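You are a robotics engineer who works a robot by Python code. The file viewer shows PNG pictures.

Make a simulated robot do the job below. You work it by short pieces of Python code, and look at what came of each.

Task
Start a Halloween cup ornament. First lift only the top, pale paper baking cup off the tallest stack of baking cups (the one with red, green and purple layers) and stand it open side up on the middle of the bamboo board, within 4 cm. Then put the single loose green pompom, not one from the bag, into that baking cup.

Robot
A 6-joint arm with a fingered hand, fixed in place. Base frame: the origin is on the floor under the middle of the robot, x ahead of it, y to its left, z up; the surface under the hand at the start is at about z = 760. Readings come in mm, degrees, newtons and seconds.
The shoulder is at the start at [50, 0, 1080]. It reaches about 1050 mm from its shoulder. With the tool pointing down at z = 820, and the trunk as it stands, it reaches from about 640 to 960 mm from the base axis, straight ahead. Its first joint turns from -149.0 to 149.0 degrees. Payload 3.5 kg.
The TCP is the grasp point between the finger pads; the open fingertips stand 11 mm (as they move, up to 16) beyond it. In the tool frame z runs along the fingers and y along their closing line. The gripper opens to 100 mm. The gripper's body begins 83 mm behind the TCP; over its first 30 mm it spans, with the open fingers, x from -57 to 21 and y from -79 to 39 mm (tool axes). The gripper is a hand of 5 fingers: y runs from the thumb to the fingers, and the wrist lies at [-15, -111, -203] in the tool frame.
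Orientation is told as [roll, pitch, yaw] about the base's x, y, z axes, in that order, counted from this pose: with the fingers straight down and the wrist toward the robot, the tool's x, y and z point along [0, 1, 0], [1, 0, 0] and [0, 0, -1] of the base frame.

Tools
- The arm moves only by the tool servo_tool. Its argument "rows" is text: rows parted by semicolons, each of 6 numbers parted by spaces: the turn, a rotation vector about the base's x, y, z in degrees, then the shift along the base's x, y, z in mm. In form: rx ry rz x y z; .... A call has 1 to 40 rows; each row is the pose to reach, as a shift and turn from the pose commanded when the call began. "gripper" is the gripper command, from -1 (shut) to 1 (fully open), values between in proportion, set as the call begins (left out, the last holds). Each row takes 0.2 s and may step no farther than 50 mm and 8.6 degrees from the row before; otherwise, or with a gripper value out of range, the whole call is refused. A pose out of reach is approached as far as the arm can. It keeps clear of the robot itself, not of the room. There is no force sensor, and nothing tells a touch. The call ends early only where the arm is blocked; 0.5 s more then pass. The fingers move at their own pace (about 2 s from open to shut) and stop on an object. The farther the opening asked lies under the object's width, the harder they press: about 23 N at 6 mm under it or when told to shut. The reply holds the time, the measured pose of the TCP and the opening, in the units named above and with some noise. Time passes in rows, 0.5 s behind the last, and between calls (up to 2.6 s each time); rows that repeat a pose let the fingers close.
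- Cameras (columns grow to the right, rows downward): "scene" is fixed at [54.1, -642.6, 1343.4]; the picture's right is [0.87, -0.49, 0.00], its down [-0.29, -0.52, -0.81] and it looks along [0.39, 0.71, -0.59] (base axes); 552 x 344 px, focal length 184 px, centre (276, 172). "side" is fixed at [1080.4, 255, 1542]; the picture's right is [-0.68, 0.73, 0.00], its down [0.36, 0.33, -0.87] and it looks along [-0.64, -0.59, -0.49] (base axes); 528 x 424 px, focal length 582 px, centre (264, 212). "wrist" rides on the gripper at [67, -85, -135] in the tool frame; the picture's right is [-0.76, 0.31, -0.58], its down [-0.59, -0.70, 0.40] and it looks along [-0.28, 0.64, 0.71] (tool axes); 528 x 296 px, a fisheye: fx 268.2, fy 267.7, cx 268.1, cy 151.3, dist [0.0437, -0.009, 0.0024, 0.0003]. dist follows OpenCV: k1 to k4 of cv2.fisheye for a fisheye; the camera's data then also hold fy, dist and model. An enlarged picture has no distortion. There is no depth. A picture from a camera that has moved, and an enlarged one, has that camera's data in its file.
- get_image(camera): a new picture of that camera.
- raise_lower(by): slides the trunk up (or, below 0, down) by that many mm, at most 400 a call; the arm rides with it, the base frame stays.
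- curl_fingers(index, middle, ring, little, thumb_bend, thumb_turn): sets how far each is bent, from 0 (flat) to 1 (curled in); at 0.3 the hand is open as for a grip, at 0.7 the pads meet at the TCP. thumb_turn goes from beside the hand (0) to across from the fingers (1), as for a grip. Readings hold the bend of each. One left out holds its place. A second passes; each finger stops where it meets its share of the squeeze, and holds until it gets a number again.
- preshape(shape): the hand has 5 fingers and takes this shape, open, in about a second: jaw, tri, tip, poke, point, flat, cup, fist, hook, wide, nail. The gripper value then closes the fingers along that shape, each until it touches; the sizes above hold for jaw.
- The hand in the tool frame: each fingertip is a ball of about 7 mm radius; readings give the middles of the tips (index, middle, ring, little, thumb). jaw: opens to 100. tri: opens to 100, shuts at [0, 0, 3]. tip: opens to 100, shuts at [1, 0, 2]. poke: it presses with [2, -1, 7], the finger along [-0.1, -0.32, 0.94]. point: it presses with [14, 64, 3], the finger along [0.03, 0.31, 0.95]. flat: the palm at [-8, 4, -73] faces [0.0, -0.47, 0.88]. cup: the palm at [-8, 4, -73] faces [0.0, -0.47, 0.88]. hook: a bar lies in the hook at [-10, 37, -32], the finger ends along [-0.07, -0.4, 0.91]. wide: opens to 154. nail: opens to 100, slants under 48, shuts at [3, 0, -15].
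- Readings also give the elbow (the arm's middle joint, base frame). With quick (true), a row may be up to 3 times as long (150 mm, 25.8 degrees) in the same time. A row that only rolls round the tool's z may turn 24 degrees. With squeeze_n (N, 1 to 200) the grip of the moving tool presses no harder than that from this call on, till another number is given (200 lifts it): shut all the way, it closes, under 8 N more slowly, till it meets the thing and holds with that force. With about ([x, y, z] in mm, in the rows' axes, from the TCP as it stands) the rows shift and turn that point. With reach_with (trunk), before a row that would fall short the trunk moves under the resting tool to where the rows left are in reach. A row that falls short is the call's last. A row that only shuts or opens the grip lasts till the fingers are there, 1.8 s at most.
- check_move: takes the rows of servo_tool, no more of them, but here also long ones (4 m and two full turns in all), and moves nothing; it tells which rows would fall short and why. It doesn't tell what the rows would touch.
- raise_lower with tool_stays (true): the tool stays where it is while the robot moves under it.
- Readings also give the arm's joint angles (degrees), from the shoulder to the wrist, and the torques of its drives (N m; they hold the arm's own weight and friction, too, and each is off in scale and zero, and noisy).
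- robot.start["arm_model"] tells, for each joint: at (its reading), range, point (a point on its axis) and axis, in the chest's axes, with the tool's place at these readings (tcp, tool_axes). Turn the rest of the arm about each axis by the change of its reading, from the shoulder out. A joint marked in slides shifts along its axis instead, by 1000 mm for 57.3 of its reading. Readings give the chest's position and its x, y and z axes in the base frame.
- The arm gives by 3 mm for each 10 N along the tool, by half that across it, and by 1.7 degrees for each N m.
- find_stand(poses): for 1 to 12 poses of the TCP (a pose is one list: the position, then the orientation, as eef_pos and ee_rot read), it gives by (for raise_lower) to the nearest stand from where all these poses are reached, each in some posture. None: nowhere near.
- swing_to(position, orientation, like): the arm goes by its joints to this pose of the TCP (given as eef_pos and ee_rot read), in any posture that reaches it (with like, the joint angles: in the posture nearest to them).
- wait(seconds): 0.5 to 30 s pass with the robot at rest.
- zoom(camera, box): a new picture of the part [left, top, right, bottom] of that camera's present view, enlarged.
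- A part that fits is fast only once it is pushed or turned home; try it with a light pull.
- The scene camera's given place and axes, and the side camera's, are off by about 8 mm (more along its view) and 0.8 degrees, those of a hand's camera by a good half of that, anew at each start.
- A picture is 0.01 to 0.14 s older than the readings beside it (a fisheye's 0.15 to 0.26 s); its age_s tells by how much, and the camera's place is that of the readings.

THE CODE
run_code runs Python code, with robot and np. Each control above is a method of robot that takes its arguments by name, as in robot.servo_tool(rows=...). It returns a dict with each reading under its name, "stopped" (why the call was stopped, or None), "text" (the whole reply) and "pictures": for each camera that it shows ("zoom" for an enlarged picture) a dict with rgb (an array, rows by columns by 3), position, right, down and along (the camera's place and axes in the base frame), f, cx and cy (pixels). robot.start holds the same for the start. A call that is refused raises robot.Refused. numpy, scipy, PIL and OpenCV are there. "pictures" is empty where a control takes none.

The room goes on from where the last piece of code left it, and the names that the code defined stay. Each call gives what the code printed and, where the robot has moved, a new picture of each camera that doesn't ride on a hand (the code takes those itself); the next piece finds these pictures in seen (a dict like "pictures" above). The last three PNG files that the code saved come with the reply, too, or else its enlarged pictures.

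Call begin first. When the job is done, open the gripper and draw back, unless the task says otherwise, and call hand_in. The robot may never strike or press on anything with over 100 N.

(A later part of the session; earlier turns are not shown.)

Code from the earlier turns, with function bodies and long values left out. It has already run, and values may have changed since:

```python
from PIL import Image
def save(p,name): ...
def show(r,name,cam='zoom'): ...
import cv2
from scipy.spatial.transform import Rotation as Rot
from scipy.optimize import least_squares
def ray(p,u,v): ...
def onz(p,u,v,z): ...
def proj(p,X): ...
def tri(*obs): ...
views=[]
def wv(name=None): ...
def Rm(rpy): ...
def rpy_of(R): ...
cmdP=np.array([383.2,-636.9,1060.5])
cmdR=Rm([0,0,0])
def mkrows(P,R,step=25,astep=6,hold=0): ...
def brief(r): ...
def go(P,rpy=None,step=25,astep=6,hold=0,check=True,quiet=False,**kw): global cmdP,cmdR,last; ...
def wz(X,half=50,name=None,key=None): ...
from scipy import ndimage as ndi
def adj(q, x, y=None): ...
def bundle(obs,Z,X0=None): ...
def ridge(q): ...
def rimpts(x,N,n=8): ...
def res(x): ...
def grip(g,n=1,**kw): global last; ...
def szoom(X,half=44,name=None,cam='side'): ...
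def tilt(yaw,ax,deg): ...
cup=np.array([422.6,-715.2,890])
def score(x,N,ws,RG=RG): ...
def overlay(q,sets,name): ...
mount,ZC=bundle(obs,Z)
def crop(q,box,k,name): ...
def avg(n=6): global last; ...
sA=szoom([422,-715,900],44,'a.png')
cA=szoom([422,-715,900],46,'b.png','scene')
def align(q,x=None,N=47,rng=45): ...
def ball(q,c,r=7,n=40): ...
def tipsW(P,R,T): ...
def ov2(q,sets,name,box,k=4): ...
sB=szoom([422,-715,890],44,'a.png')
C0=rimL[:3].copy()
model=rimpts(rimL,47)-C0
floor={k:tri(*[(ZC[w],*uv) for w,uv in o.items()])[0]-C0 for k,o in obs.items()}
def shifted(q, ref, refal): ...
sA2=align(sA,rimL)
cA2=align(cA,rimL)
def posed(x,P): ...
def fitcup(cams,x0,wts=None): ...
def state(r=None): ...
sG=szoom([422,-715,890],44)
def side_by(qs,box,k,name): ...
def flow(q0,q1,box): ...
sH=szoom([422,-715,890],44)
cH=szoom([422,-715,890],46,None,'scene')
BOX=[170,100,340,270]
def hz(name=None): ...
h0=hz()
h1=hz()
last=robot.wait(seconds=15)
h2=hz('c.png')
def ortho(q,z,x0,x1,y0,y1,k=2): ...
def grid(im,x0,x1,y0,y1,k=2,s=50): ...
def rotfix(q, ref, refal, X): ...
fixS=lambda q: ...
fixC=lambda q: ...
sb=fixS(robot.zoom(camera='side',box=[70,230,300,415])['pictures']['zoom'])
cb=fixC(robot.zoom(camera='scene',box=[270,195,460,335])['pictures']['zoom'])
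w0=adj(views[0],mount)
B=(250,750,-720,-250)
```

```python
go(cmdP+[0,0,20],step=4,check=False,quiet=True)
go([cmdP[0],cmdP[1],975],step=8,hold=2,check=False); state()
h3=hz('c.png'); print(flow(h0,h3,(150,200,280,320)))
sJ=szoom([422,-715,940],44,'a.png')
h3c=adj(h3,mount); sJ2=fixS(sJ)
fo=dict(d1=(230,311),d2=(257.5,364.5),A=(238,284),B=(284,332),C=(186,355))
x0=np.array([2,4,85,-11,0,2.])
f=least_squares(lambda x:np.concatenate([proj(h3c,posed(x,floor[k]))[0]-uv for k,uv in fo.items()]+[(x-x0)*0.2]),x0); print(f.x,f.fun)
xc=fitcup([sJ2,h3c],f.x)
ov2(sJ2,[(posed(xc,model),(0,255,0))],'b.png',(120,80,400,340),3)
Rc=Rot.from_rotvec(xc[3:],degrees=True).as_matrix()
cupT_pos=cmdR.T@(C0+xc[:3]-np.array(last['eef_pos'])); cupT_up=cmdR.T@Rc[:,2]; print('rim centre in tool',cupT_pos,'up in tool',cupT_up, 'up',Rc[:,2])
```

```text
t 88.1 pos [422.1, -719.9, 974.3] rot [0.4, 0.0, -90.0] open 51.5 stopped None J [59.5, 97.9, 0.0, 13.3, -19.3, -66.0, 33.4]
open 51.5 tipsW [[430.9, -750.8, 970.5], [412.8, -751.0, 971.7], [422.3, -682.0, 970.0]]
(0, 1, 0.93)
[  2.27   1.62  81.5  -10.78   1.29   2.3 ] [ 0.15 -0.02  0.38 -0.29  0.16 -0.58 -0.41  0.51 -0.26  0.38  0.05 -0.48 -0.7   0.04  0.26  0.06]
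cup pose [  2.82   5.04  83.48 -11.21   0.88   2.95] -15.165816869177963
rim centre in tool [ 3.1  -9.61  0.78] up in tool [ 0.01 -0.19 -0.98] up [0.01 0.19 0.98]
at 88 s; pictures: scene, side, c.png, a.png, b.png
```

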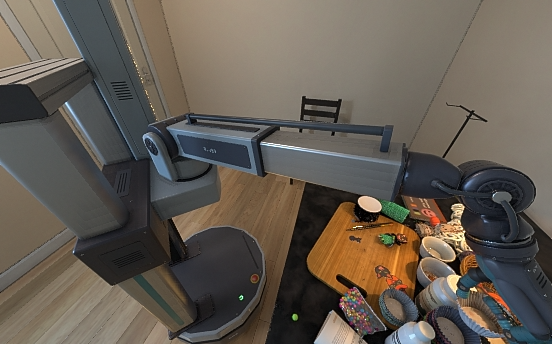

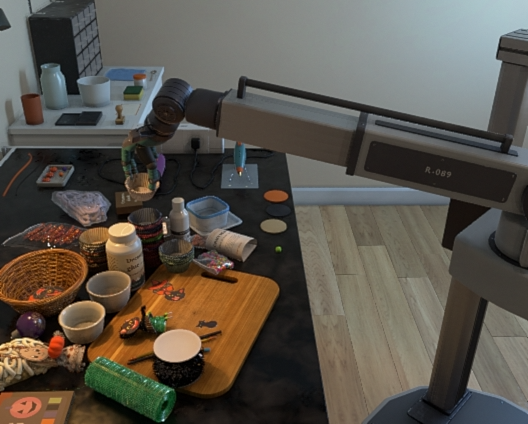

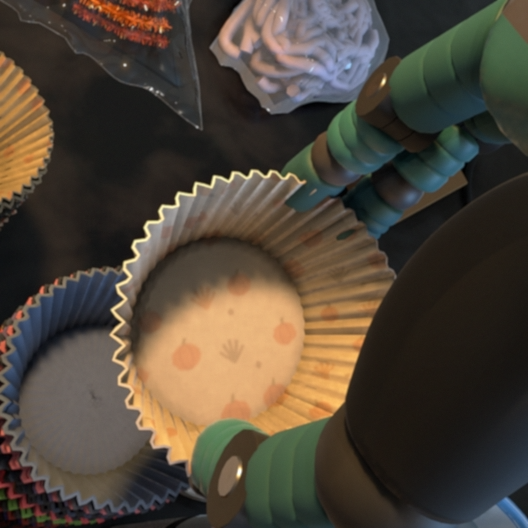

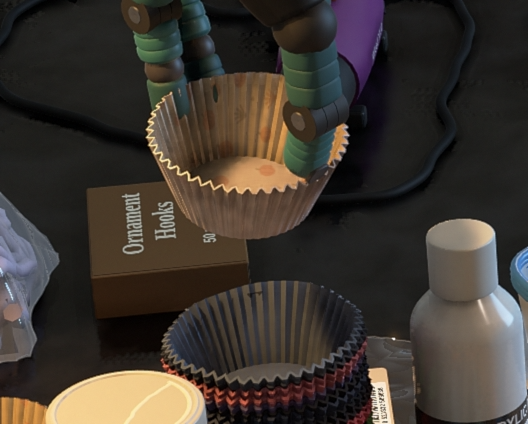

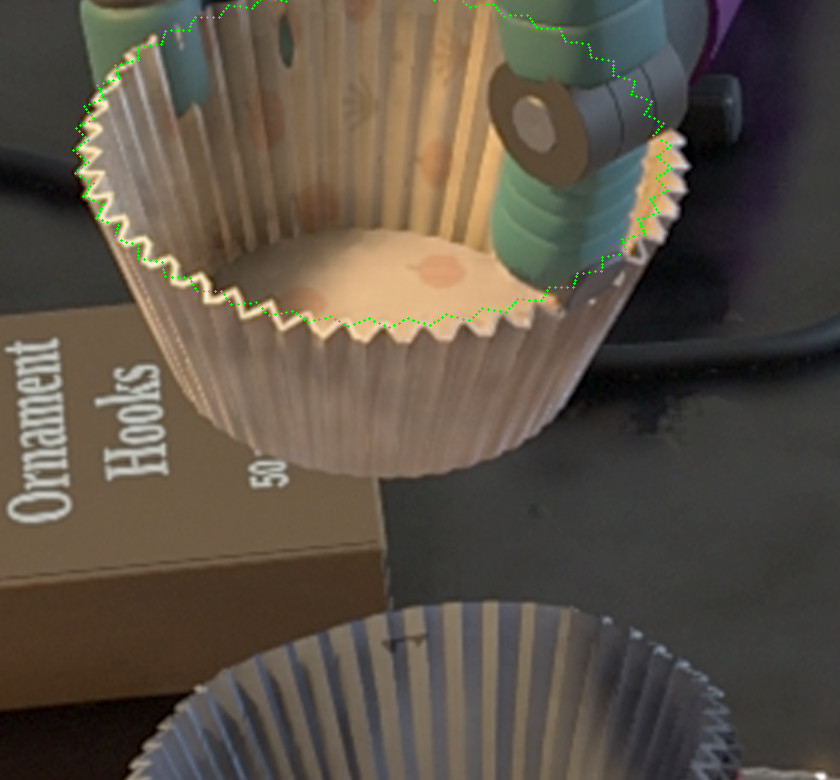

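```python
Rlev=Rot.align_vectors([[0,0,1]],[Rc[:,2]])[0].as_matrix()@cmdR; print(rpy_of(Rlev))
def tcp_for(rimc,R): return np.array(rimc,float)-R@cupT_pos
P1=tcp_for([440,-580,975],Rlev); P2=tcp_for([491,-491,900],Rlev); P3=tcp_for([491,-491,803],Rlev)
rows='; '.join(mkrows(P,Rlev,step=1e3,astep=1e3) for P in (P1,P2,P3)); print(robot.check_move(rows=rows)['text'])
```

```text
[  0.59  11.22 -89.94]
every row is in reach
fingertips at the last pose, as now bent (base frame): [[498.0, -529.0, 792.0], [480.0, -530.0, 793.0], [465.0, -491.0, 850.0], [455.0, -494.0, 857.0], [489.0, -462.0, 806.0]]
at 88 s; pictures: scene, side
```

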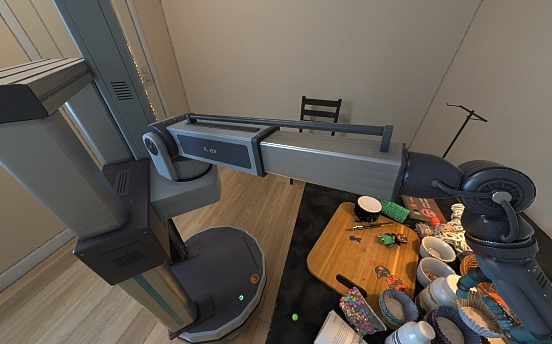

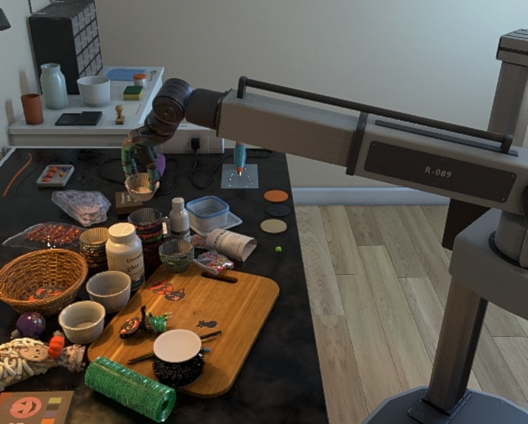

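```python
go(P1,Rlev,step=8,astep=1.5); h=hz(); print(flow(h0,h,(150,200,280,320)))
go(tcp_for([491,-491,900],Rlev),step=8,hold=2); h=hz(); print(flow(h0,h,(150,200,280,320)))
pA=wv('a.png')
qa=robot.zoom(camera='wrist',box=[30,90,230,290])['pictures']['zoom']; save(qa,'b.png')
go(tcp_for([491,-491,845],Rlev),step=6,hold=2); h=hz(); print(flow(h0,h,(150,200,280,320)))
pB=wv()
qb=robot.zoom(camera='wrist',box=[30,90,230,290])['pictures']['zoom']; save(qb,'c.png')
```

```text
t 91.8 pos [438.2, -588.8, 975.6] rot [0.8, 11.0, -90.0] open 51.5 stopped None J [54.3, 100.3, 0.0, 9.6, -14.7, -78.8, 36.2]
(-15, 17, 0.89)
t 95.7 pos [489.5, -499.2, 900.6] rot [0.8, 11.1, -90.0] open 51.5 stopped None J [45.4, 93.8, 0.0, 7.1, -18.1, -75.1, 46.7]
(-18, 15, 0.82)
t 98.2 pos [489.9, -499.9, 844.6] rot [0.8, 11.1, -90.0] open 51.5 stopped None J [45.4, 88.6, 0.0, 7.0, -18.6, -70.3, 48.4]
(-18, 8, 0.79)
at 98 s; pictures: scene, side, a.png, b.png, c.png
```

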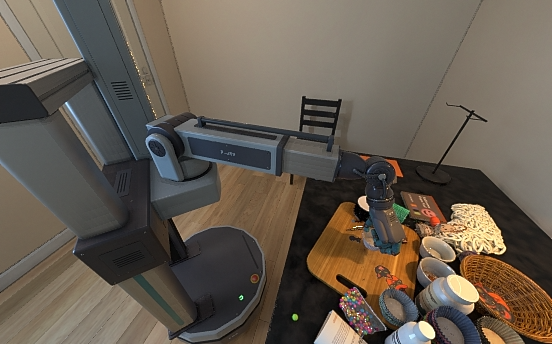

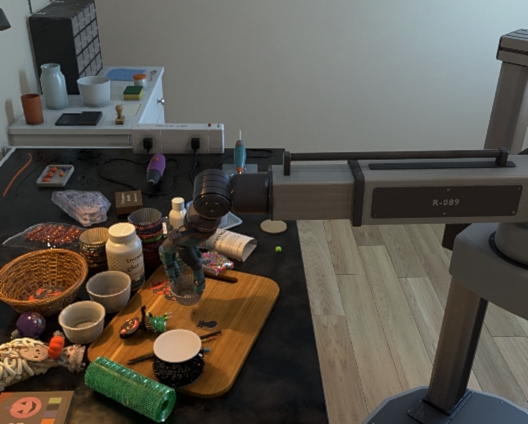

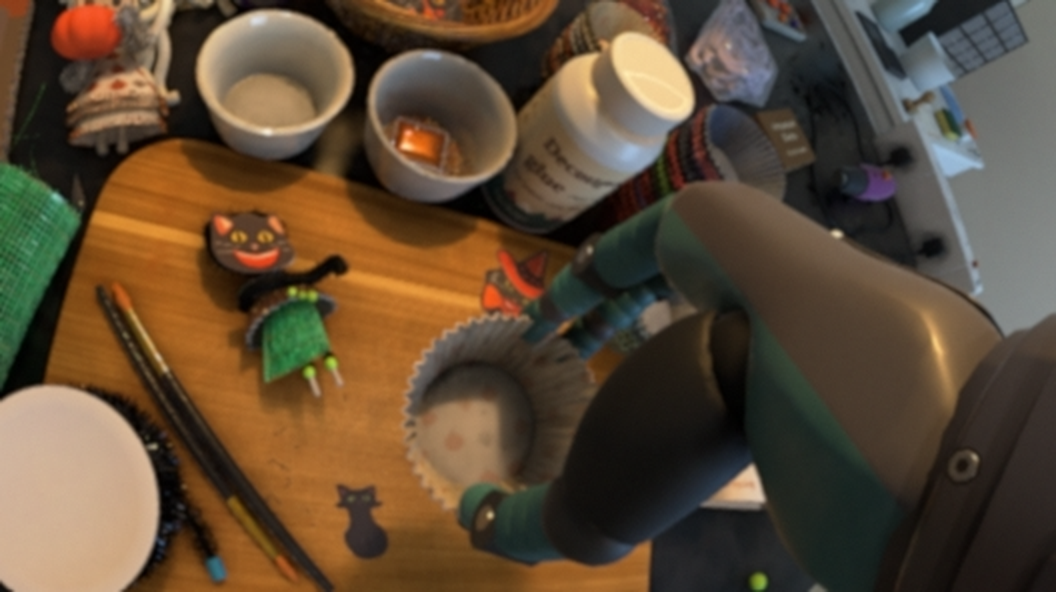

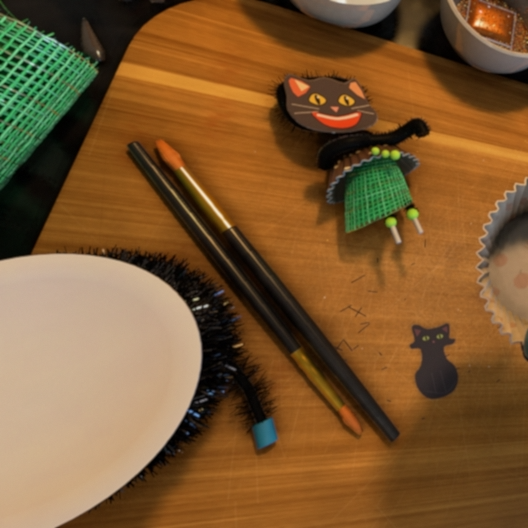

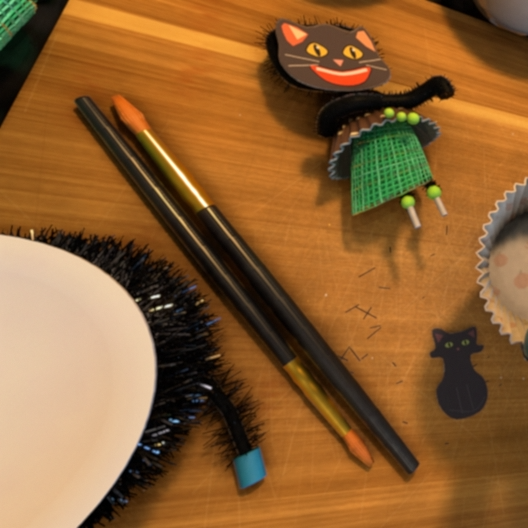

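```python
hB=hz()
go(cmdP+[-45,0,0],step=8,hold=2)
qc=robot.zoom(camera='wrist',box=[30,90,230,290])['pictures']['zoom']; save(qc,'c.png')
side_by([h3,hB],(90,140,420,500),2,'a.png')
def planez(q1,q2,box,zs):
    out=[]
    for z in zs:
        a,b=[cv2.cvtColor(ortho(q,z,*box),cv2.COLOR_RGB2GRAY).astype(np.float32) for q in (q1,q2)]
        a=ndi.gaussian_filter(a,1)-ndi.gaussian_filter(a,6); b=ndi.gaussian_filter(b,1)-ndi.gaussian_filter(b,6)
        out.append((round(float(np.corrcoef(a.ravel(),b.ravel())[0,1]),2),z))
    return sorted(out,reverse=True)[:4]
cat=(465,515,-465,-420)
A_,B_,C_=[adj(q,mount) for q in (qa,qb,qc)]
for q1,q2 in ((A_,C_),(B_,C_),(A_,w0),(B_,w0),(B_,sb),(B_,cb)): print(planez(q1,q2,cat,np.arange(760,790,1.0)))
```

```text
t 99.9 pos [444.7, -499.0, 844.8] rot [0.8, 11.1, -90.0] open 51.5 stopped None J [48.7, 88.6, 0.0, 5.3, -17.5, -69.2, 45.1]
[(0.89, np.float64(780.0)), (0.89, np.float64(779.0)), (0.88, np.float64(781.0)), (0.88, np.float64(778.0))]
[(0.53, np.float64(771.0)), (0.53, np.float64(770.0)), (0.53, np.float64(769.0)), (0.52, np.float64(772.0))]
[(0.28, np.float64(774.0)), (0.28, np.float64(773.0)), (0.25, np.float64(775.0)), (0.25, np.float64(772.0))]
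[(0.76, np.float64(774.0)), (0.73, np.float64(773.0)), (0.71, np.float64(775.0)), (0.65, np.float64(772.0))]
[(0.34, np.float64(771.0)), (0.32, np.float64(770.0)), (0.27, np.float64(772.0)), (0.22, np.float64(769.0))]
[(0.14, np.float64(762.0)), (0.12, np.float64(763.0)), (0.12, np.float64(761.0)), (0.1, np.float64(777.0))]
at 100 s; pictures: scene, side, c.png, a.png
```

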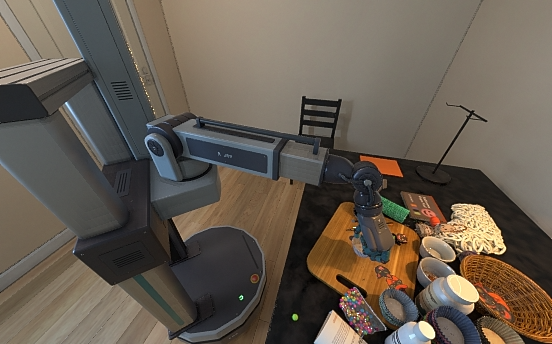

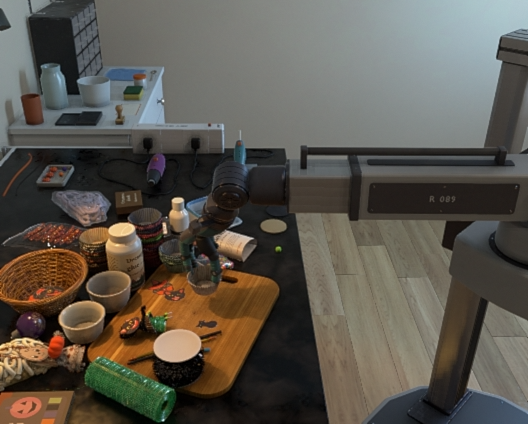

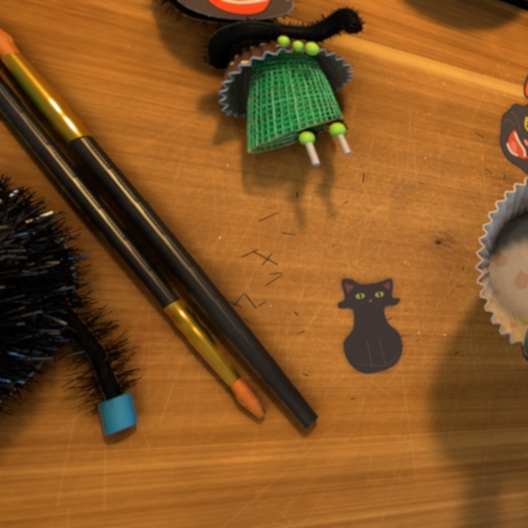

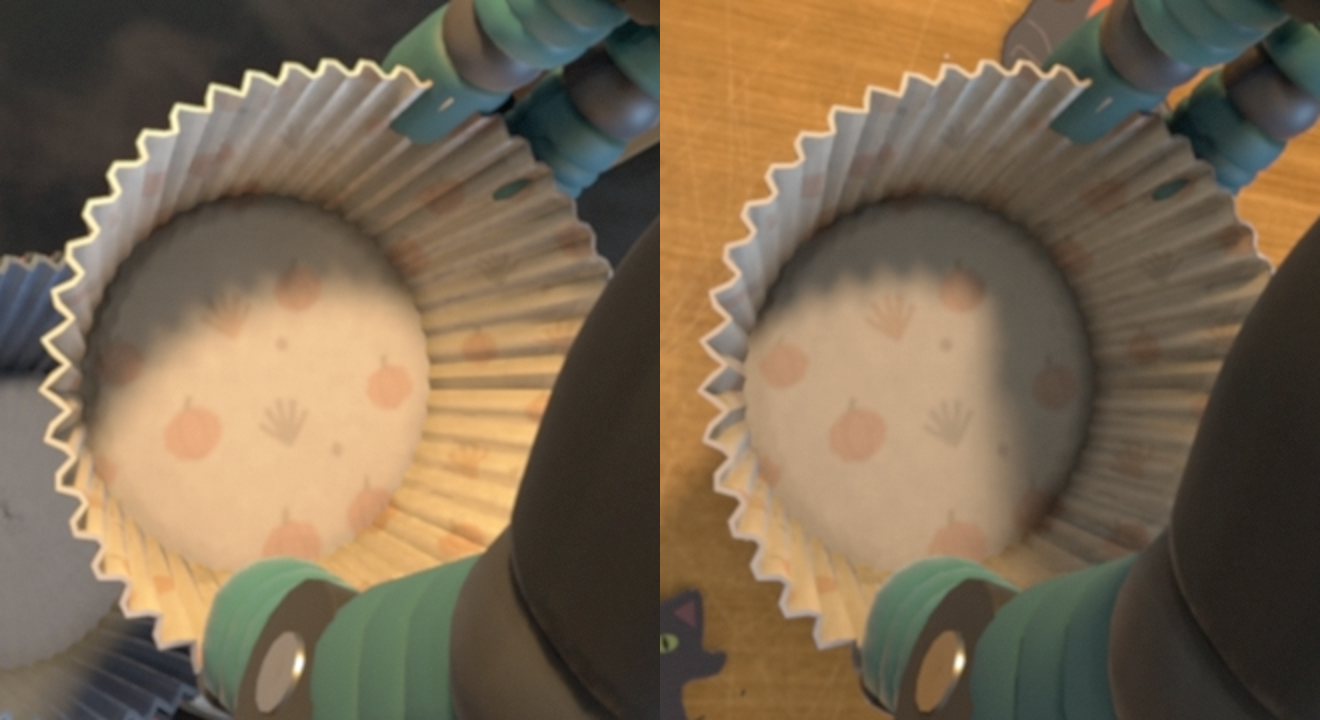

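```python
def subflow(q0,q1,box,rng=25):
    def hp(q):
        g=np.log(q['rgb'].astype(np.float32).mean(2)+5); return ndi.gaussian_filter(g,1)-ndi.gaussian_filter(g,3)
    a,b=hp(q0),hp(q1); l,t,r_,bt=box
    m=cv2.matchTemplate(b[t-rng:bt+rng,l-rng:r_+rng],a[t:bt,l:r_],cv2.TM_CCOEFF_NORMED); _,v,_,(x,y)=cv2.minMaxLoc(m)
    def pk(a,b,c): return 0.5*(a-c)/(a-2*b+c)
    if 0<x<2*rng and 0<y<2*rng: x,y=x+pk(*m[y,x-1:x+2]),y+pk(*m[y-1:y+2,x])
    return (round(float(x-rng),1),round(float(y-rng),1),round(v,2))
go(tcp_for([492,-491,845],Rlev),step=8)
go(tcp_for([492,-491,814],Rlev),step=5,hold=2)
hr=hz()
for z in (811,809,807.5,806,804.5):
    go(tcp_for([492,-491,z],Rlev),step=1.5,hold=2,check=False); h=hz()
    fl=subflow(hr,h,(165,300,250,375)); rm=subflow(hr,h,(115,220,150,400)); print(z,fl,rm)
    if np.hypot(*fl[:2])>1.2 or np.hypot(*rm[:2])>1.2: break
save(h,'c.png'); szoom([492,-491,790],44,'a.png'); szoom([492,-491,790],46,'b.png','scene')
```

```text
t 102.1 pos [490.0, -499.1, 845.5] rot [0.8, 11.1, -90.0] open 51.5 stopped None J [45.4, 88.6, 0.0, 7.1, -18.6, -70.2, 48.3]
t 104.0 pos [490.5, -500.6, 812.1] rot [0.8, 11.1, -90.0] open 51.5 stopped None J [45.4, 85.6, 0.0, 7.2, -19.0, -67.4, 49.4]
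t 104.9 pos [490.9, -501.0, 811.3] rot [0.8, 11.1, -90.0] open 51.5 stopped None J [45.4, 85.4, 0.0, 7.2, -19.0, -67.2, 49.4]
811 (0.0, -0.0, 0.98) (-0.0, -0.0, 0.99)
t 105.8 pos [489.7, -500.3, 808.9] rot [0.8, 11.1, -90.0] open 51.5 stopped None J [45.5, 85.2, 0.0, 7.2, -19.0, -67.0, 49.5]
809 (0.0, 0.0, 0.98) (-0.0, 0.0, 0.98)
t 106.5 pos [489.6, -499.9, 807.2] rot [0.8, 11.1, -90.0] open 51.5 stopped None J [45.4, 85.0, 0.0, 7.2, -19.0, -66.8, 49.6]
807.5 (0.1, 0.0, 0.98) (-0.1, 0.0, 0.98)
t 107.2 pos [489.2, -499.0, 805.8] rot [0.8, 11.1, -90.0] open 51.5 stopped None J [45.4, 84.9, 0.0, 7.2, -19.0, -66.7, 49.6]
806 (-0.8, -0.3, 0.95) (0.5, 0.3, 0.92)
t 108.3 pos [489.8, -499.8, 805.4] rot [0.8, 11.3, -90.1] open 51.0 stopped None J [45.5, 84.8, 0.0, 7.2, -18.9, -66.7, 49.5]
804.5 (-2.5, -5.1, 0.88) (1.3, 2.9, 0.73)
at 108 s; pictures: scene, side, c.png, a.png, b.png
```

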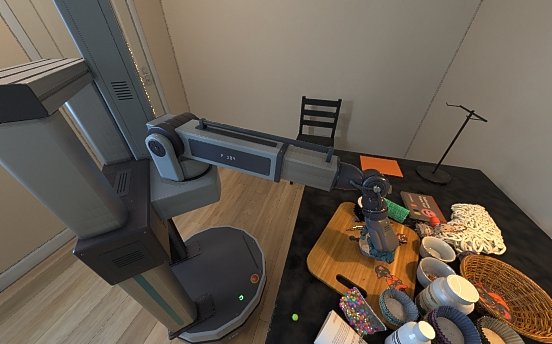

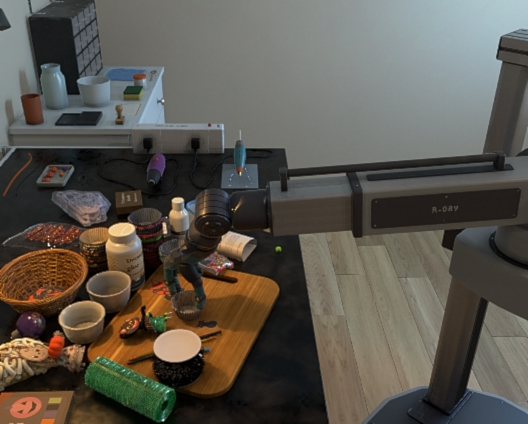

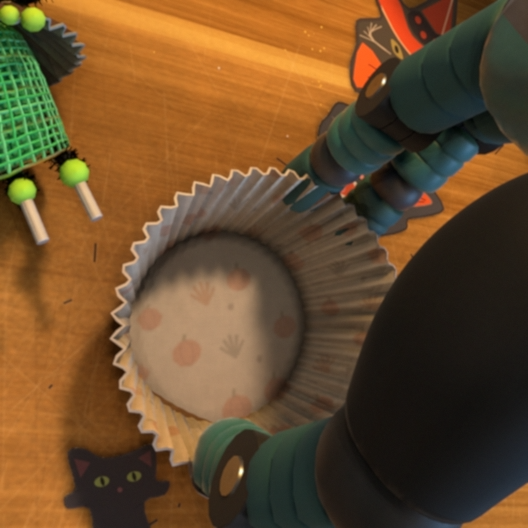

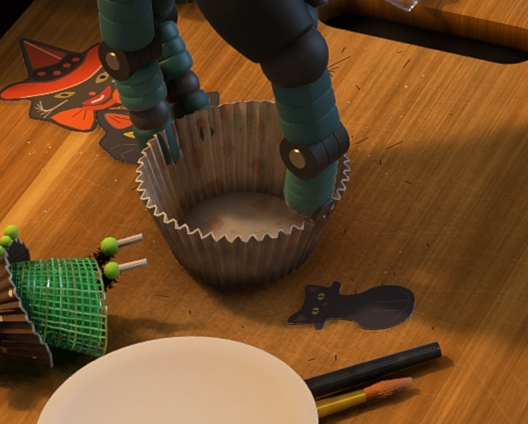

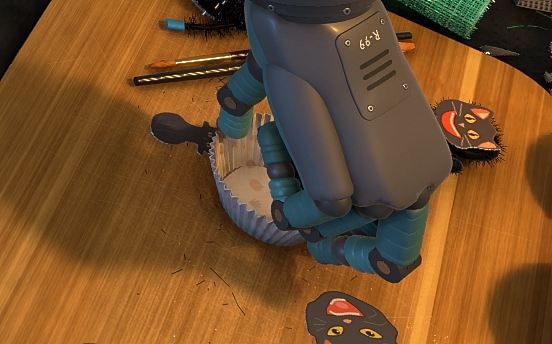

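```python
go(cmdP+[0,0,1],hold=1,check=False)
last=robot.curl_fingers(index=0.46,middle=0.46); print(last['bend'],last['fingertips'])
last=robot.curl_fingers(index=0.38,middle=0.38); print(last['bend'],last['fingertips']); state()
hz('a.png')
go(cmdP+[0,0,8],step=2,hold=2,check=False); state()
hz('c.png'); szoom([492,-491,790],44,'b.png')
```

```text
t 108.7 pos [490.3, -499.7, 805.5] rot [0.7, 11.2, -90.0] open 52.9 stopped None J [45.4, 84.9, 0.0, 7.2, -19.0, -66.7, 49.6]
[0.47, 0.47, 0.96, 0.99, 0.47, 1.0] [[6.3, 34.7, 3.9], [-11.1, 35.4, 2.4], [-23.2, -17.9, -44.7], [-31.6, -16.0, -53.5], [0.2, -38.0, 2.7]]
[0.42, 0.42, 0.96, 0.99, 0.45, 1.0] [[6.1, 41.5, 3.2], [-11.1, 41.5, 3.5], [-23.2, -17.9, -44.7], [-31.6, -16.0, -53.5], [0.2, -38.0, 2.7]]
open 65.0 tipsW [[496.4, -539.8, 794.3], [479.2, -539.7, 793.8], [490.5, -461.9, 810.1]]
t 112.6 pos [489.9, -500.1, 812.8] rot [0.7, 11.2, -90.0] open 69.8 stopped None J [45.4, 85.5, 0.0, 7.1, -19.0, -67.3, 49.4]
open 69.8 tipsW [[495.3, -544.2, 800.9], [478.3, -545.0, 801.5], [490.1, -462.3, 817.5]]
at 113 s; pictures: scene, side, a.png, c.png, b.png
```

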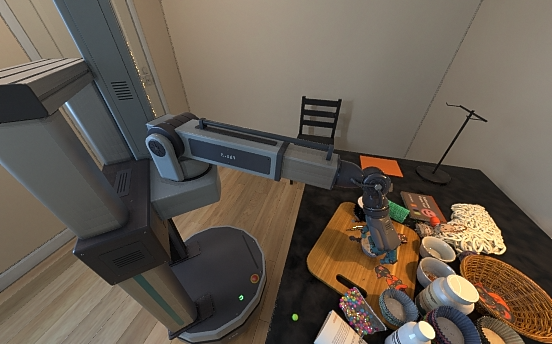

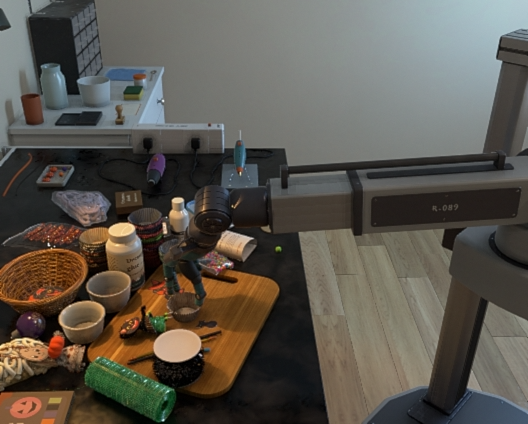

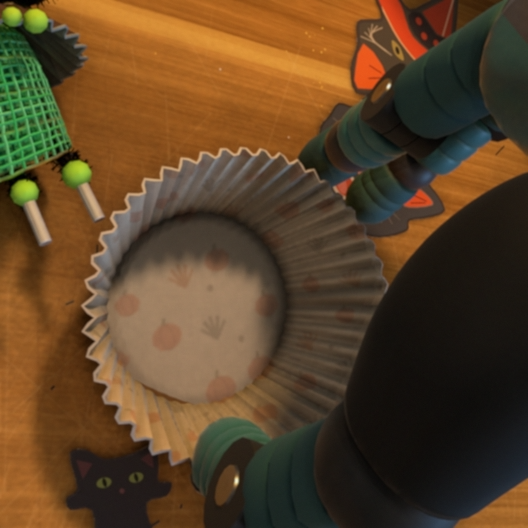

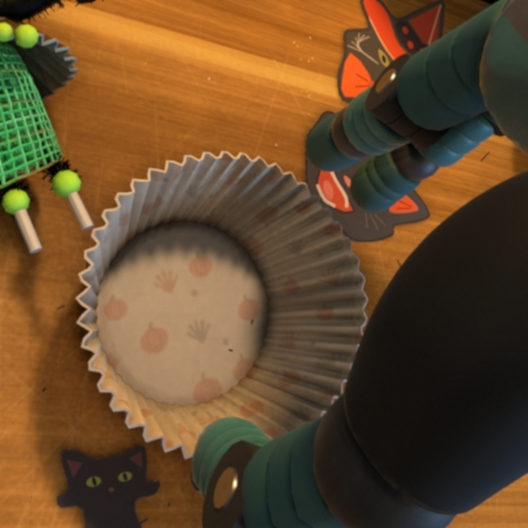

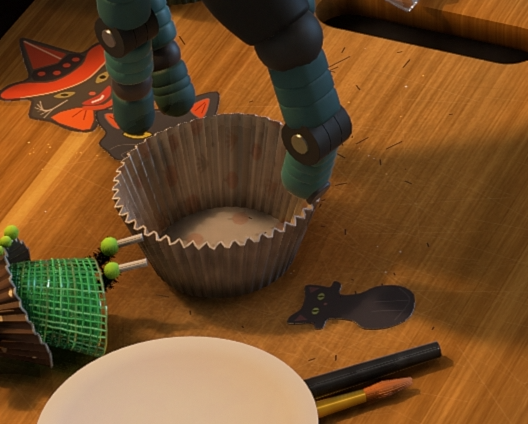

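```python
go(cmdP+[0,0,25],step=6,quiet=True)
go([480,-500,900],[0,0,-80],step=15,hold=2)
wq=wz([500,-492,800],60,'a.png'); sq=szoom([500,-492,790],44,'b.png')
pom=np.array([185,-529,767.])
pq=szoom(pom,44,'c.png'); cq=szoom(pom,46,None,'scene')
for yaw in (-40,-60,-76,-90,-110,-130,-160,0,30):
    print(yaw,robot.find_stand(poses=[[*pom,0,0,yaw],[pom[0],pom[1],860,0,0,yaw]])['text'])
```

```text
t 115.4 pos [480.8, -499.9, 900.3] rot [0.2, 0.2, -80.0] open 69.8 stopped None J [44.7, 92.4, 0.0, 4.6, -22.7, -62.8, 40.4]
-40 by: 100.0
-60 by: -300.0
-76 by: -400.0
-90 by: -400.0
-110 by: -300.0
-130 by: 100.0
-160 by: 0.0
0 by: 0.0
30 by: 0.0
at 115 s; pictures: scene, side, a.png, b.png, c.png
```

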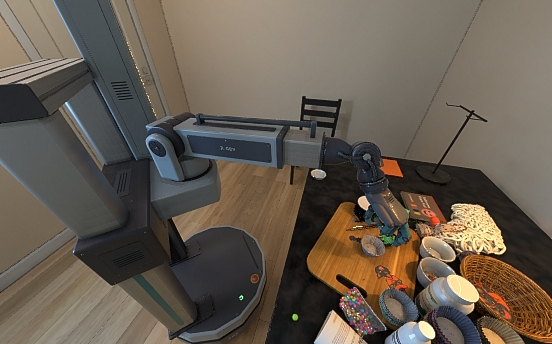

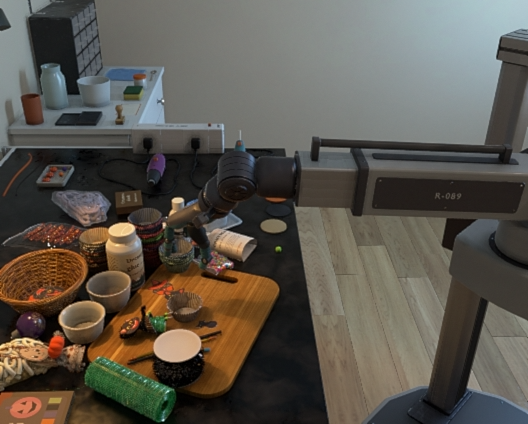

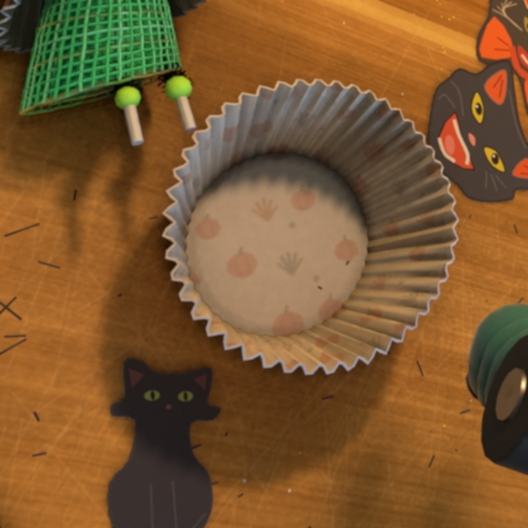

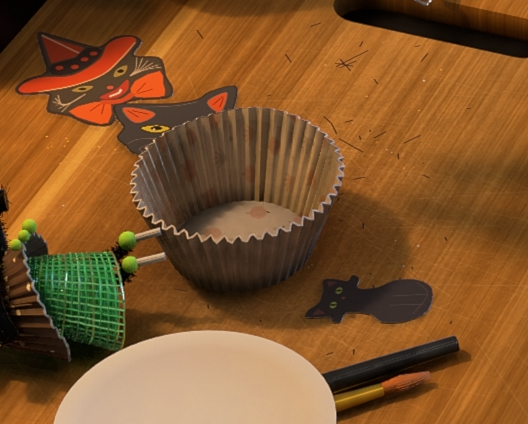

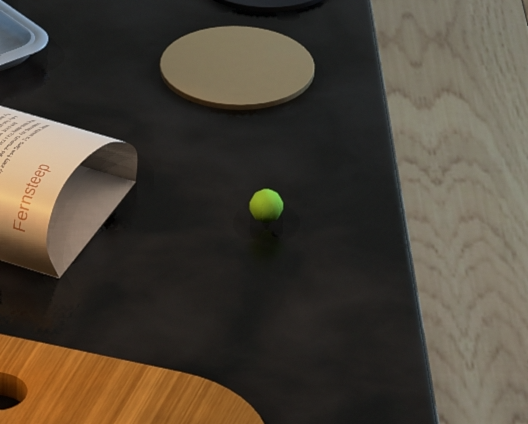

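```python
wq2=adj(wq,mount)
cupB=np.array([onz(wq2,u,v,805.5) for u,v in [(320,82),(220,108),(170,215),(190,305),(240,355),(320,372),(410,330),(457,225),(435,150),(390,105)]])
f=least_squares(lambda c:np.hypot(cupB[:,0]-c[0],cupB[:,1]-c[1])-c[2],[500,-490,35]); print('cup on board',f.x); cupxy=f.x[:2]
def blob(q,near=None):
    h=cv2.cvtColor(q['rgb'],cv2.COLOR_RGB2HSV); m=(h[...,0]>28)&(h[...,0]<55)&(h[...,1]>110)&(h[...,2]>35)
    lab,n=ndi.label(ndi.binary_opening(m,iterations=1)); best=None
    for i in range(1,n+1):
        ys,xs=np.nonzero(lab==i)
        if len(xs)<60: continue
        (u,v),r=cv2.minEnclosingCircle(np.stack([xs,ys],1).astype(np.float32))
        d=np.hypot(u-near[0],v-near[1]) if near is not None else -len(xs)
        if best is None or d<best[0]: best=(d,u,v,r,len(xs))
    return best[1:]
b1=blob(pq,proj(pq,pom)[0]); b2=blob(cq,proj(cq,pom)[0]); print(b1,b2); print(tri((fixS(pq),*b1[:2]),(fixC(cq),*b2[:2])))
Rp=Rm([0,0,-160])
rows='; '.join([mkrows([440,-500,900],Rm([0,0,-130]),1e3,1e3),mkrows([330,-520,900],Rp,1e3,1e3),mkrows([185,-529,860],Rp,1e3,1e3),mkrows([185,-529,772],Rp,1e3,1e3)])
print(robot.check_move(rows=rows)['text'])
```

```text
cup on board [ 496.66 -495.82   34.75]
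(265.6000061035156, 205.0, 17.853944778442383, 903) (251.5, 185.5, 20.651975631713867, 993)
(array([ 179.8, -524.9,  766.4]), [1.0, 1.0])
every row is in reach
fingertips at the last pose, as now bent (base frame): [[145.0, -550.0, 769.0], [139.0, -534.0, 769.0], [195.0, -500.0, 817.0], [190.0, -493.0, 826.0], [222.0, -515.0, 769.0]]
at 115 s; pictures: scene, side
```

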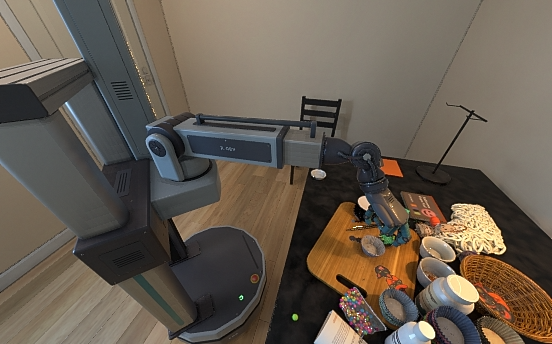

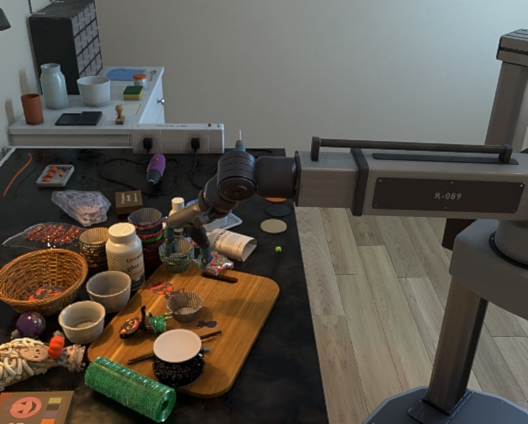

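```python
pom=np.array([180,-525,767.]); PO=[]
def seepom(name=None,half=45):
    q=wz(pom,half,name); qa_=adj(q,mount); b=blob(q,proj(qa_,pom)[0]); PO.append((qa_,b[0],b[1]))
    o,d=ray(qa_,b[0],b[1]); dist=np.linalg.norm(pom-o); ca=d@qa_['along']
    print('blob',np.round(b,1),'on z767',onz(qa_,b[0],b[1],767),'dia',2*np.sqrt(b[3]/np.pi)/q['f']*dist*ca**1.5); return q
last=robot.preshape(shape='tri')
go([440,-500,910],[0,0,-130],step=20,quiet=True)
go([300,-520,900],Rp,step=20,hold=2); seepom('a.png')
grip(-0.2,4)
go([185,-525,860],Rp,step=20,hold=2); seepom('b.png')
go([150,-525,820],Rp,step=15,hold=2); seepom()
wv('c.png')
print(tri(*PO))
```

```text
t 120.8 pos [299.9, -520.5, 901.2] rot [0.0, -0.1, -160.1] open 99.8 stopped None J [53.0, 92.3, 0.0, 6.0, -36.2, -102.0, 102.2]
blob [ 278.2  244.7   30.7 2847. ] on z767 [ 175.98 -524.36  767.  ] dia 13.762662485995873
g -0.2 open 40.0 bend [0.54, 0.54, 0.93, 0.96, 0.54, 1.0] tips [[8.3, 26.8, 4.7], [-9.2, 27.0, 4.3], [-24.0, -17.1, -39.9], [-33.0, -14.6, -49.1], [0.4, -27.4, 3.1]] pos [299.9, -520.4, 901.2] None
t 125.8 pos [185.1, -524.6, 860.2] rot [0.0, -0.1, -160.1] open 40.0 stopped None J [63.3, 88.1, 0.0, 2.7, -36.9, -92.5, 96.4]
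blob [ 292.7  219.7   41.3 4885. ] on z767 [ 176.53 -525.5   767.  ] dia 13.459685894751972
t 127.0 pos [150.7, -523.3, 819.2] rot [0.0, -0.1, -160.1] open 40.0 stopped None J [66.9, 83.6, 0.0, 2.1, -37.2, -86.8, 96.3]
blob [ 290.4  213.8   51.  6662. ] on z767 [ 177.74 -525.93  767.  ] dia 12.877052454107906
(array([ 178.1, -525.6,  769.4]), [1.0, 0.5, 0.9])
at 127 s; pictures: scene, side, a.png, b.png, c.png
```

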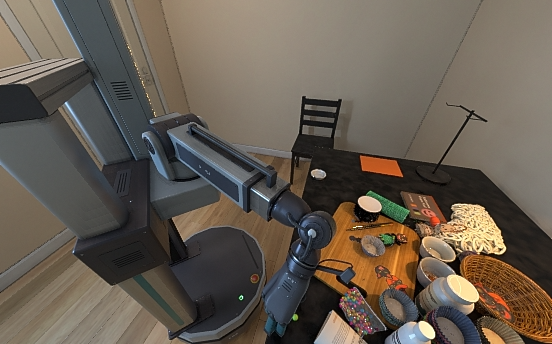

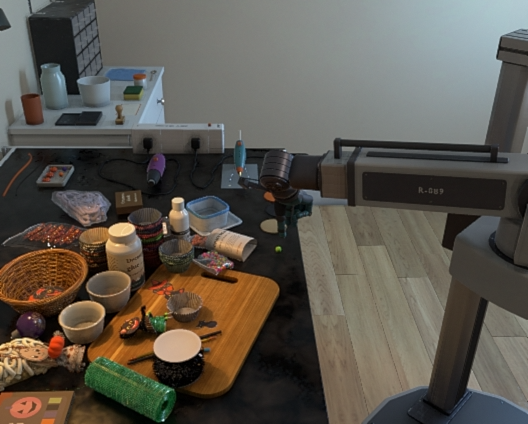

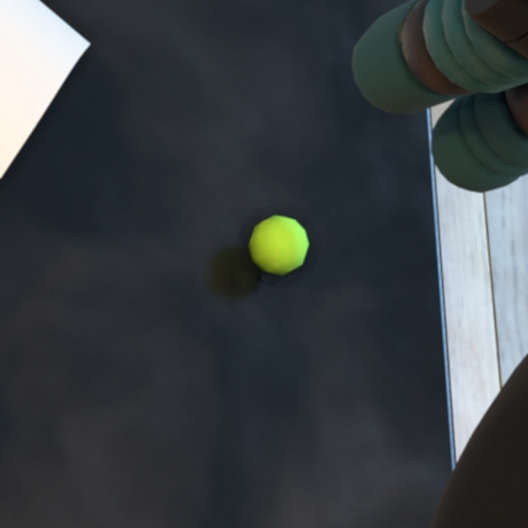

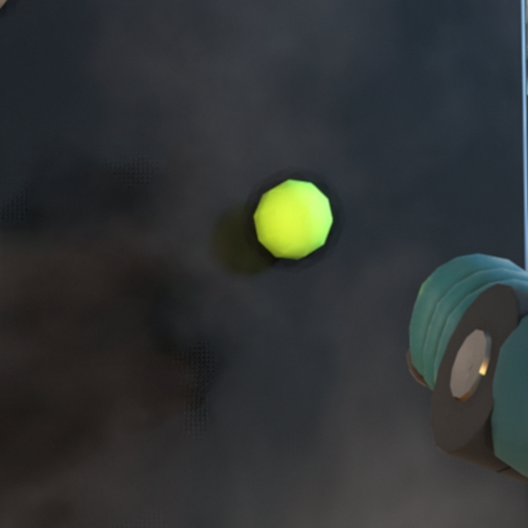

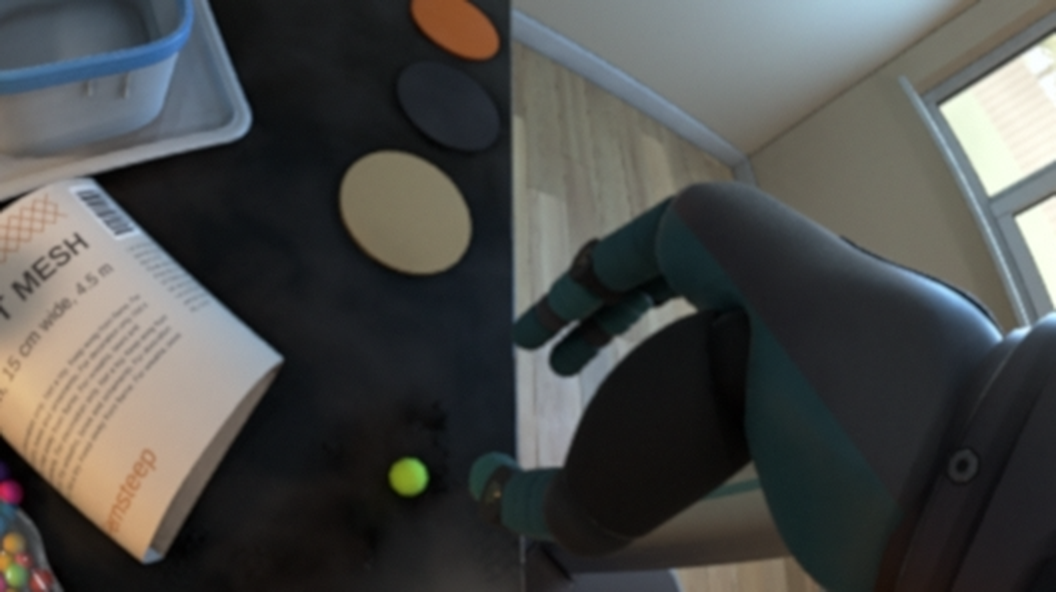

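```python
pom=np.array([177.5,-525.6,767.])
grip(-0.76,5); grip(-0.46,5)
Pg=pom-Rp@np.array([-0.3,1.6,0])
go([Pg[0],Pg[1],800],step=10,quiet=True)
go([Pg[0],Pg[1],782],step=4,hold=2); TW=state()
q=seepom('c.png',60); sP=szoom(pom+[0,0,10],44); cP=szoom(pom,46,'b.png','scene')
crop(sP,(160,100,380,300),4,'a.png')
```

```text
g -0.76 open 13.1 bend [0.65, 0.65, 0.94, 0.96, 0.66, 1.0] tips [[8.6, 14.7, 3.5], [-9.5, 12.3, 4.5], [-22.9, -16.6, -41.5], [-33.5, -15.0, -47.9], [0.0, -14.0, 3.4]] pos [150.9, -523.4, 819.4] None
g -0.46 open 23.8 bend [0.58, 0.6, 0.94, 0.96, 0.6, 1.0] tips [[9.1, 19.6, 3.8], [-8.8, 19.6, 3.8], [-22.9, -16.6, -41.5], [-33.5, -15.0, -47.9], [-0.7, -20.5, 2.4]] pos [150.9, -523.4, 819.4] None
t 133.6 pos [180.8, -523.8, 781.7] rot [0.0, -0.1, -160.1] open 23.8 stopped None J [63.8, 79.7, 0.0, 3.1, -37.1, -85.5, 101.1]
open 23.8 tipsW [[165.5, -539.0, 777.9], [159.4, -522.2, 777.9], [199.8, -516.2, 779.3]]
Traceback (most recent call last):
  File "code37", line 7, in <module>
    q=seepom('c.png',60); sP=szoom(pom+[0,0,10],44); cP=szoom(pom,46,'b.png','scene')
  File "code36", line 4, in seepom
    q=wz(pom,half,name); qa_=adj(q,mount); b=blob(q,proj(qa_,pom)[0]); PO.append((qa_,b[0],b[1]))
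                                             ~~~~^^^^^^^^^^^^^^^^^^^^
  File "code35", line 14, in blob
    return best[1:]
           ~~~~^^^^
TypeError: 'NoneType' object is not subscriptable
at 134 s; pictures: scene, side, c.png
```

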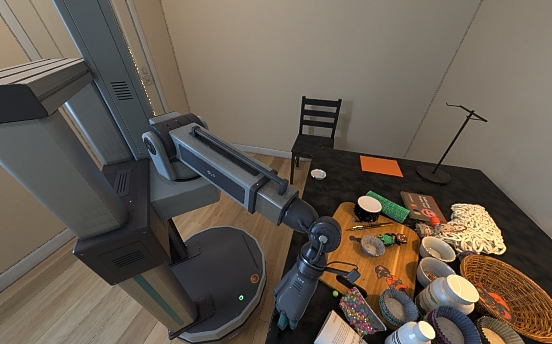

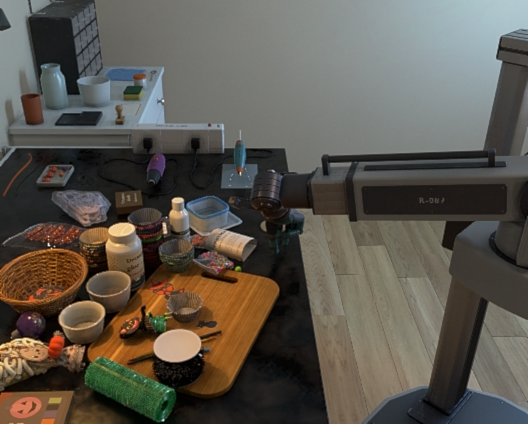

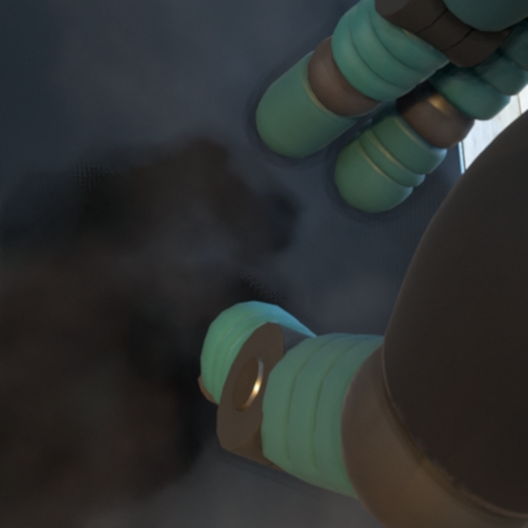

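```python
a1=robot.zoom(camera='side',box=[200,225,300,305])['pictures']['zoom']; save(a1,'a.png')
b1_=robot.zoom(camera='scene',box=[275,265,385,333])['pictures']['zoom']; save(b1_,'b.png')
go([Pg[0],Pg[1],860],step=10,hold=2)
wv('c.png')
```

```text
t 135.7 pos [181.2, -524.5, 860.0] rot [0.0, -0.1, -160.1] open 23.8 stopped None J [63.9, 88.2, 0.0, 2.6, -37.0, -92.2, 96.0]
at 136 s; pictures: scene, side, a.png, b.png, c.png
```

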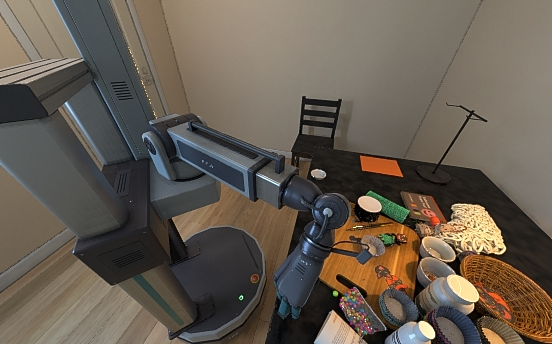

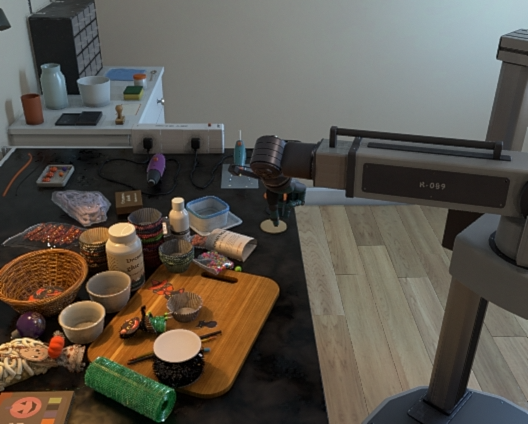

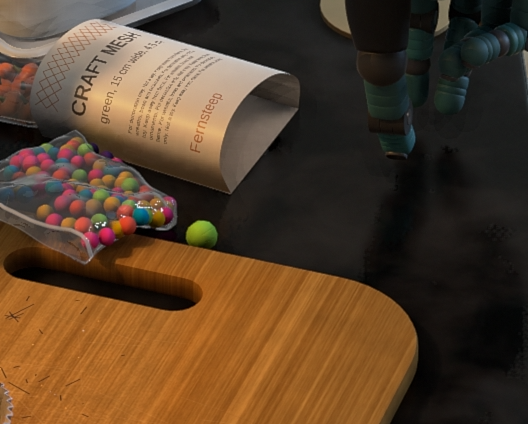

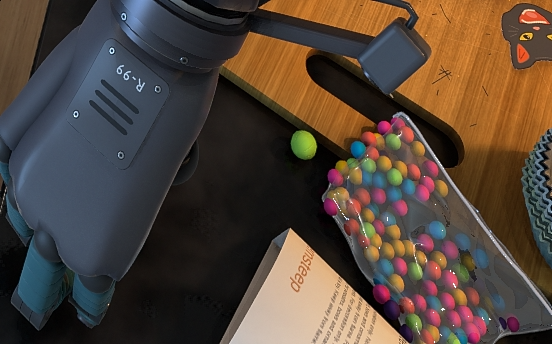

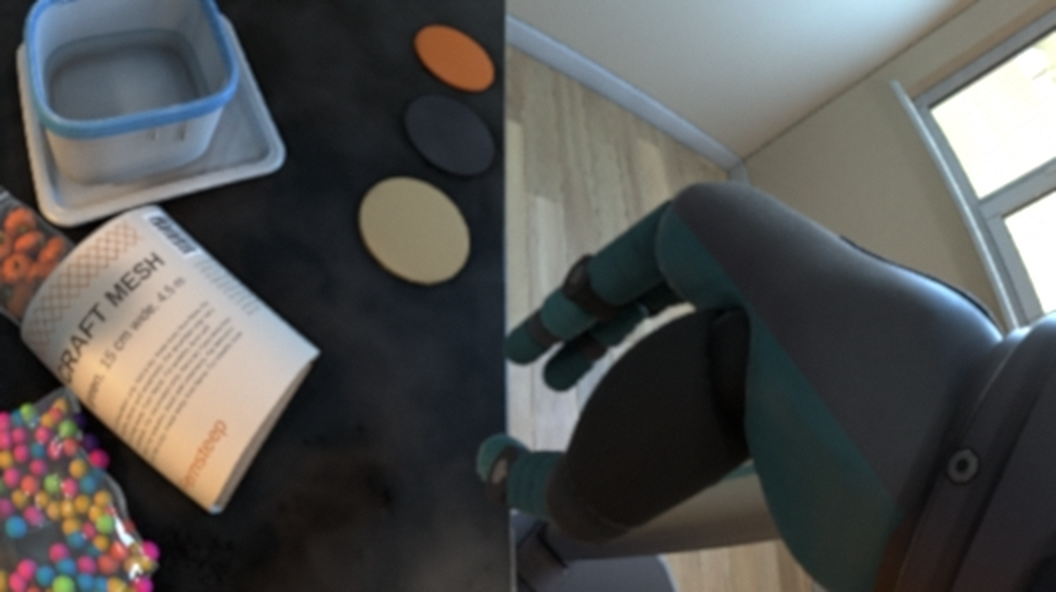

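```python
X,e=tri((fixS(a1),202,235),(fixC(b1_),303,145)); print(X,e); pom=np.array([X[0],X[1],767]); PO=[]
go([pom[0]-10,pom[1],880],[0,0,-160],step=20,hold=2); qA=seepom('a.png',70)
go([pom[0],pom[1]-15,870],[0,0,-125],step=20,hold=2); qB=seepom('b.png',70)
print(tri(*PO))
B=(int(pom[0])-80,int(pom[0])+80,int(pom[1])-80,int(pom[1])+80)
ims=[grid(ortho(adj(q,mount),z,*B,k=4),*B,k=4,s=20) for q,z in ((qA,774.5),(qB,774.5))]
Image.fromarray(np.hstack(ims)).save('c.png')
```

```text
[ 308.2 -534.8  768.2] [0.7, 0.7]
t 137.7 pos [298.9, -534.2, 879.5] rot [0.0, -0.1, -160.1] open 23.8 stopped None J [54.0, 90.2, 0.0, 6.6, -36.1, -99.8, 102.7]
blob [ 301.6  253.4   26.1 1946. ] on z767 [ 306.01 -535.53  767.  ] dia 14.136946069540837
t 139.4 pos [309.5, -549.3, 869.4] rot [0.0, 0.2, -124.9] open 23.8 stopped None J [55.3, 89.4, 0.0, 3.8, -35.1, -77.3, 73.8]
blob [ 299.5  276.9   26.3 2035. ] on z767 [ 305.38 -536.96  767.  ] dia 14.015350573576855
(array([ 308.5, -536.4,  773.8]), [0.1, 0.1])
at 139 s; pictures: scene, side, a.png, b.png, c.png
```

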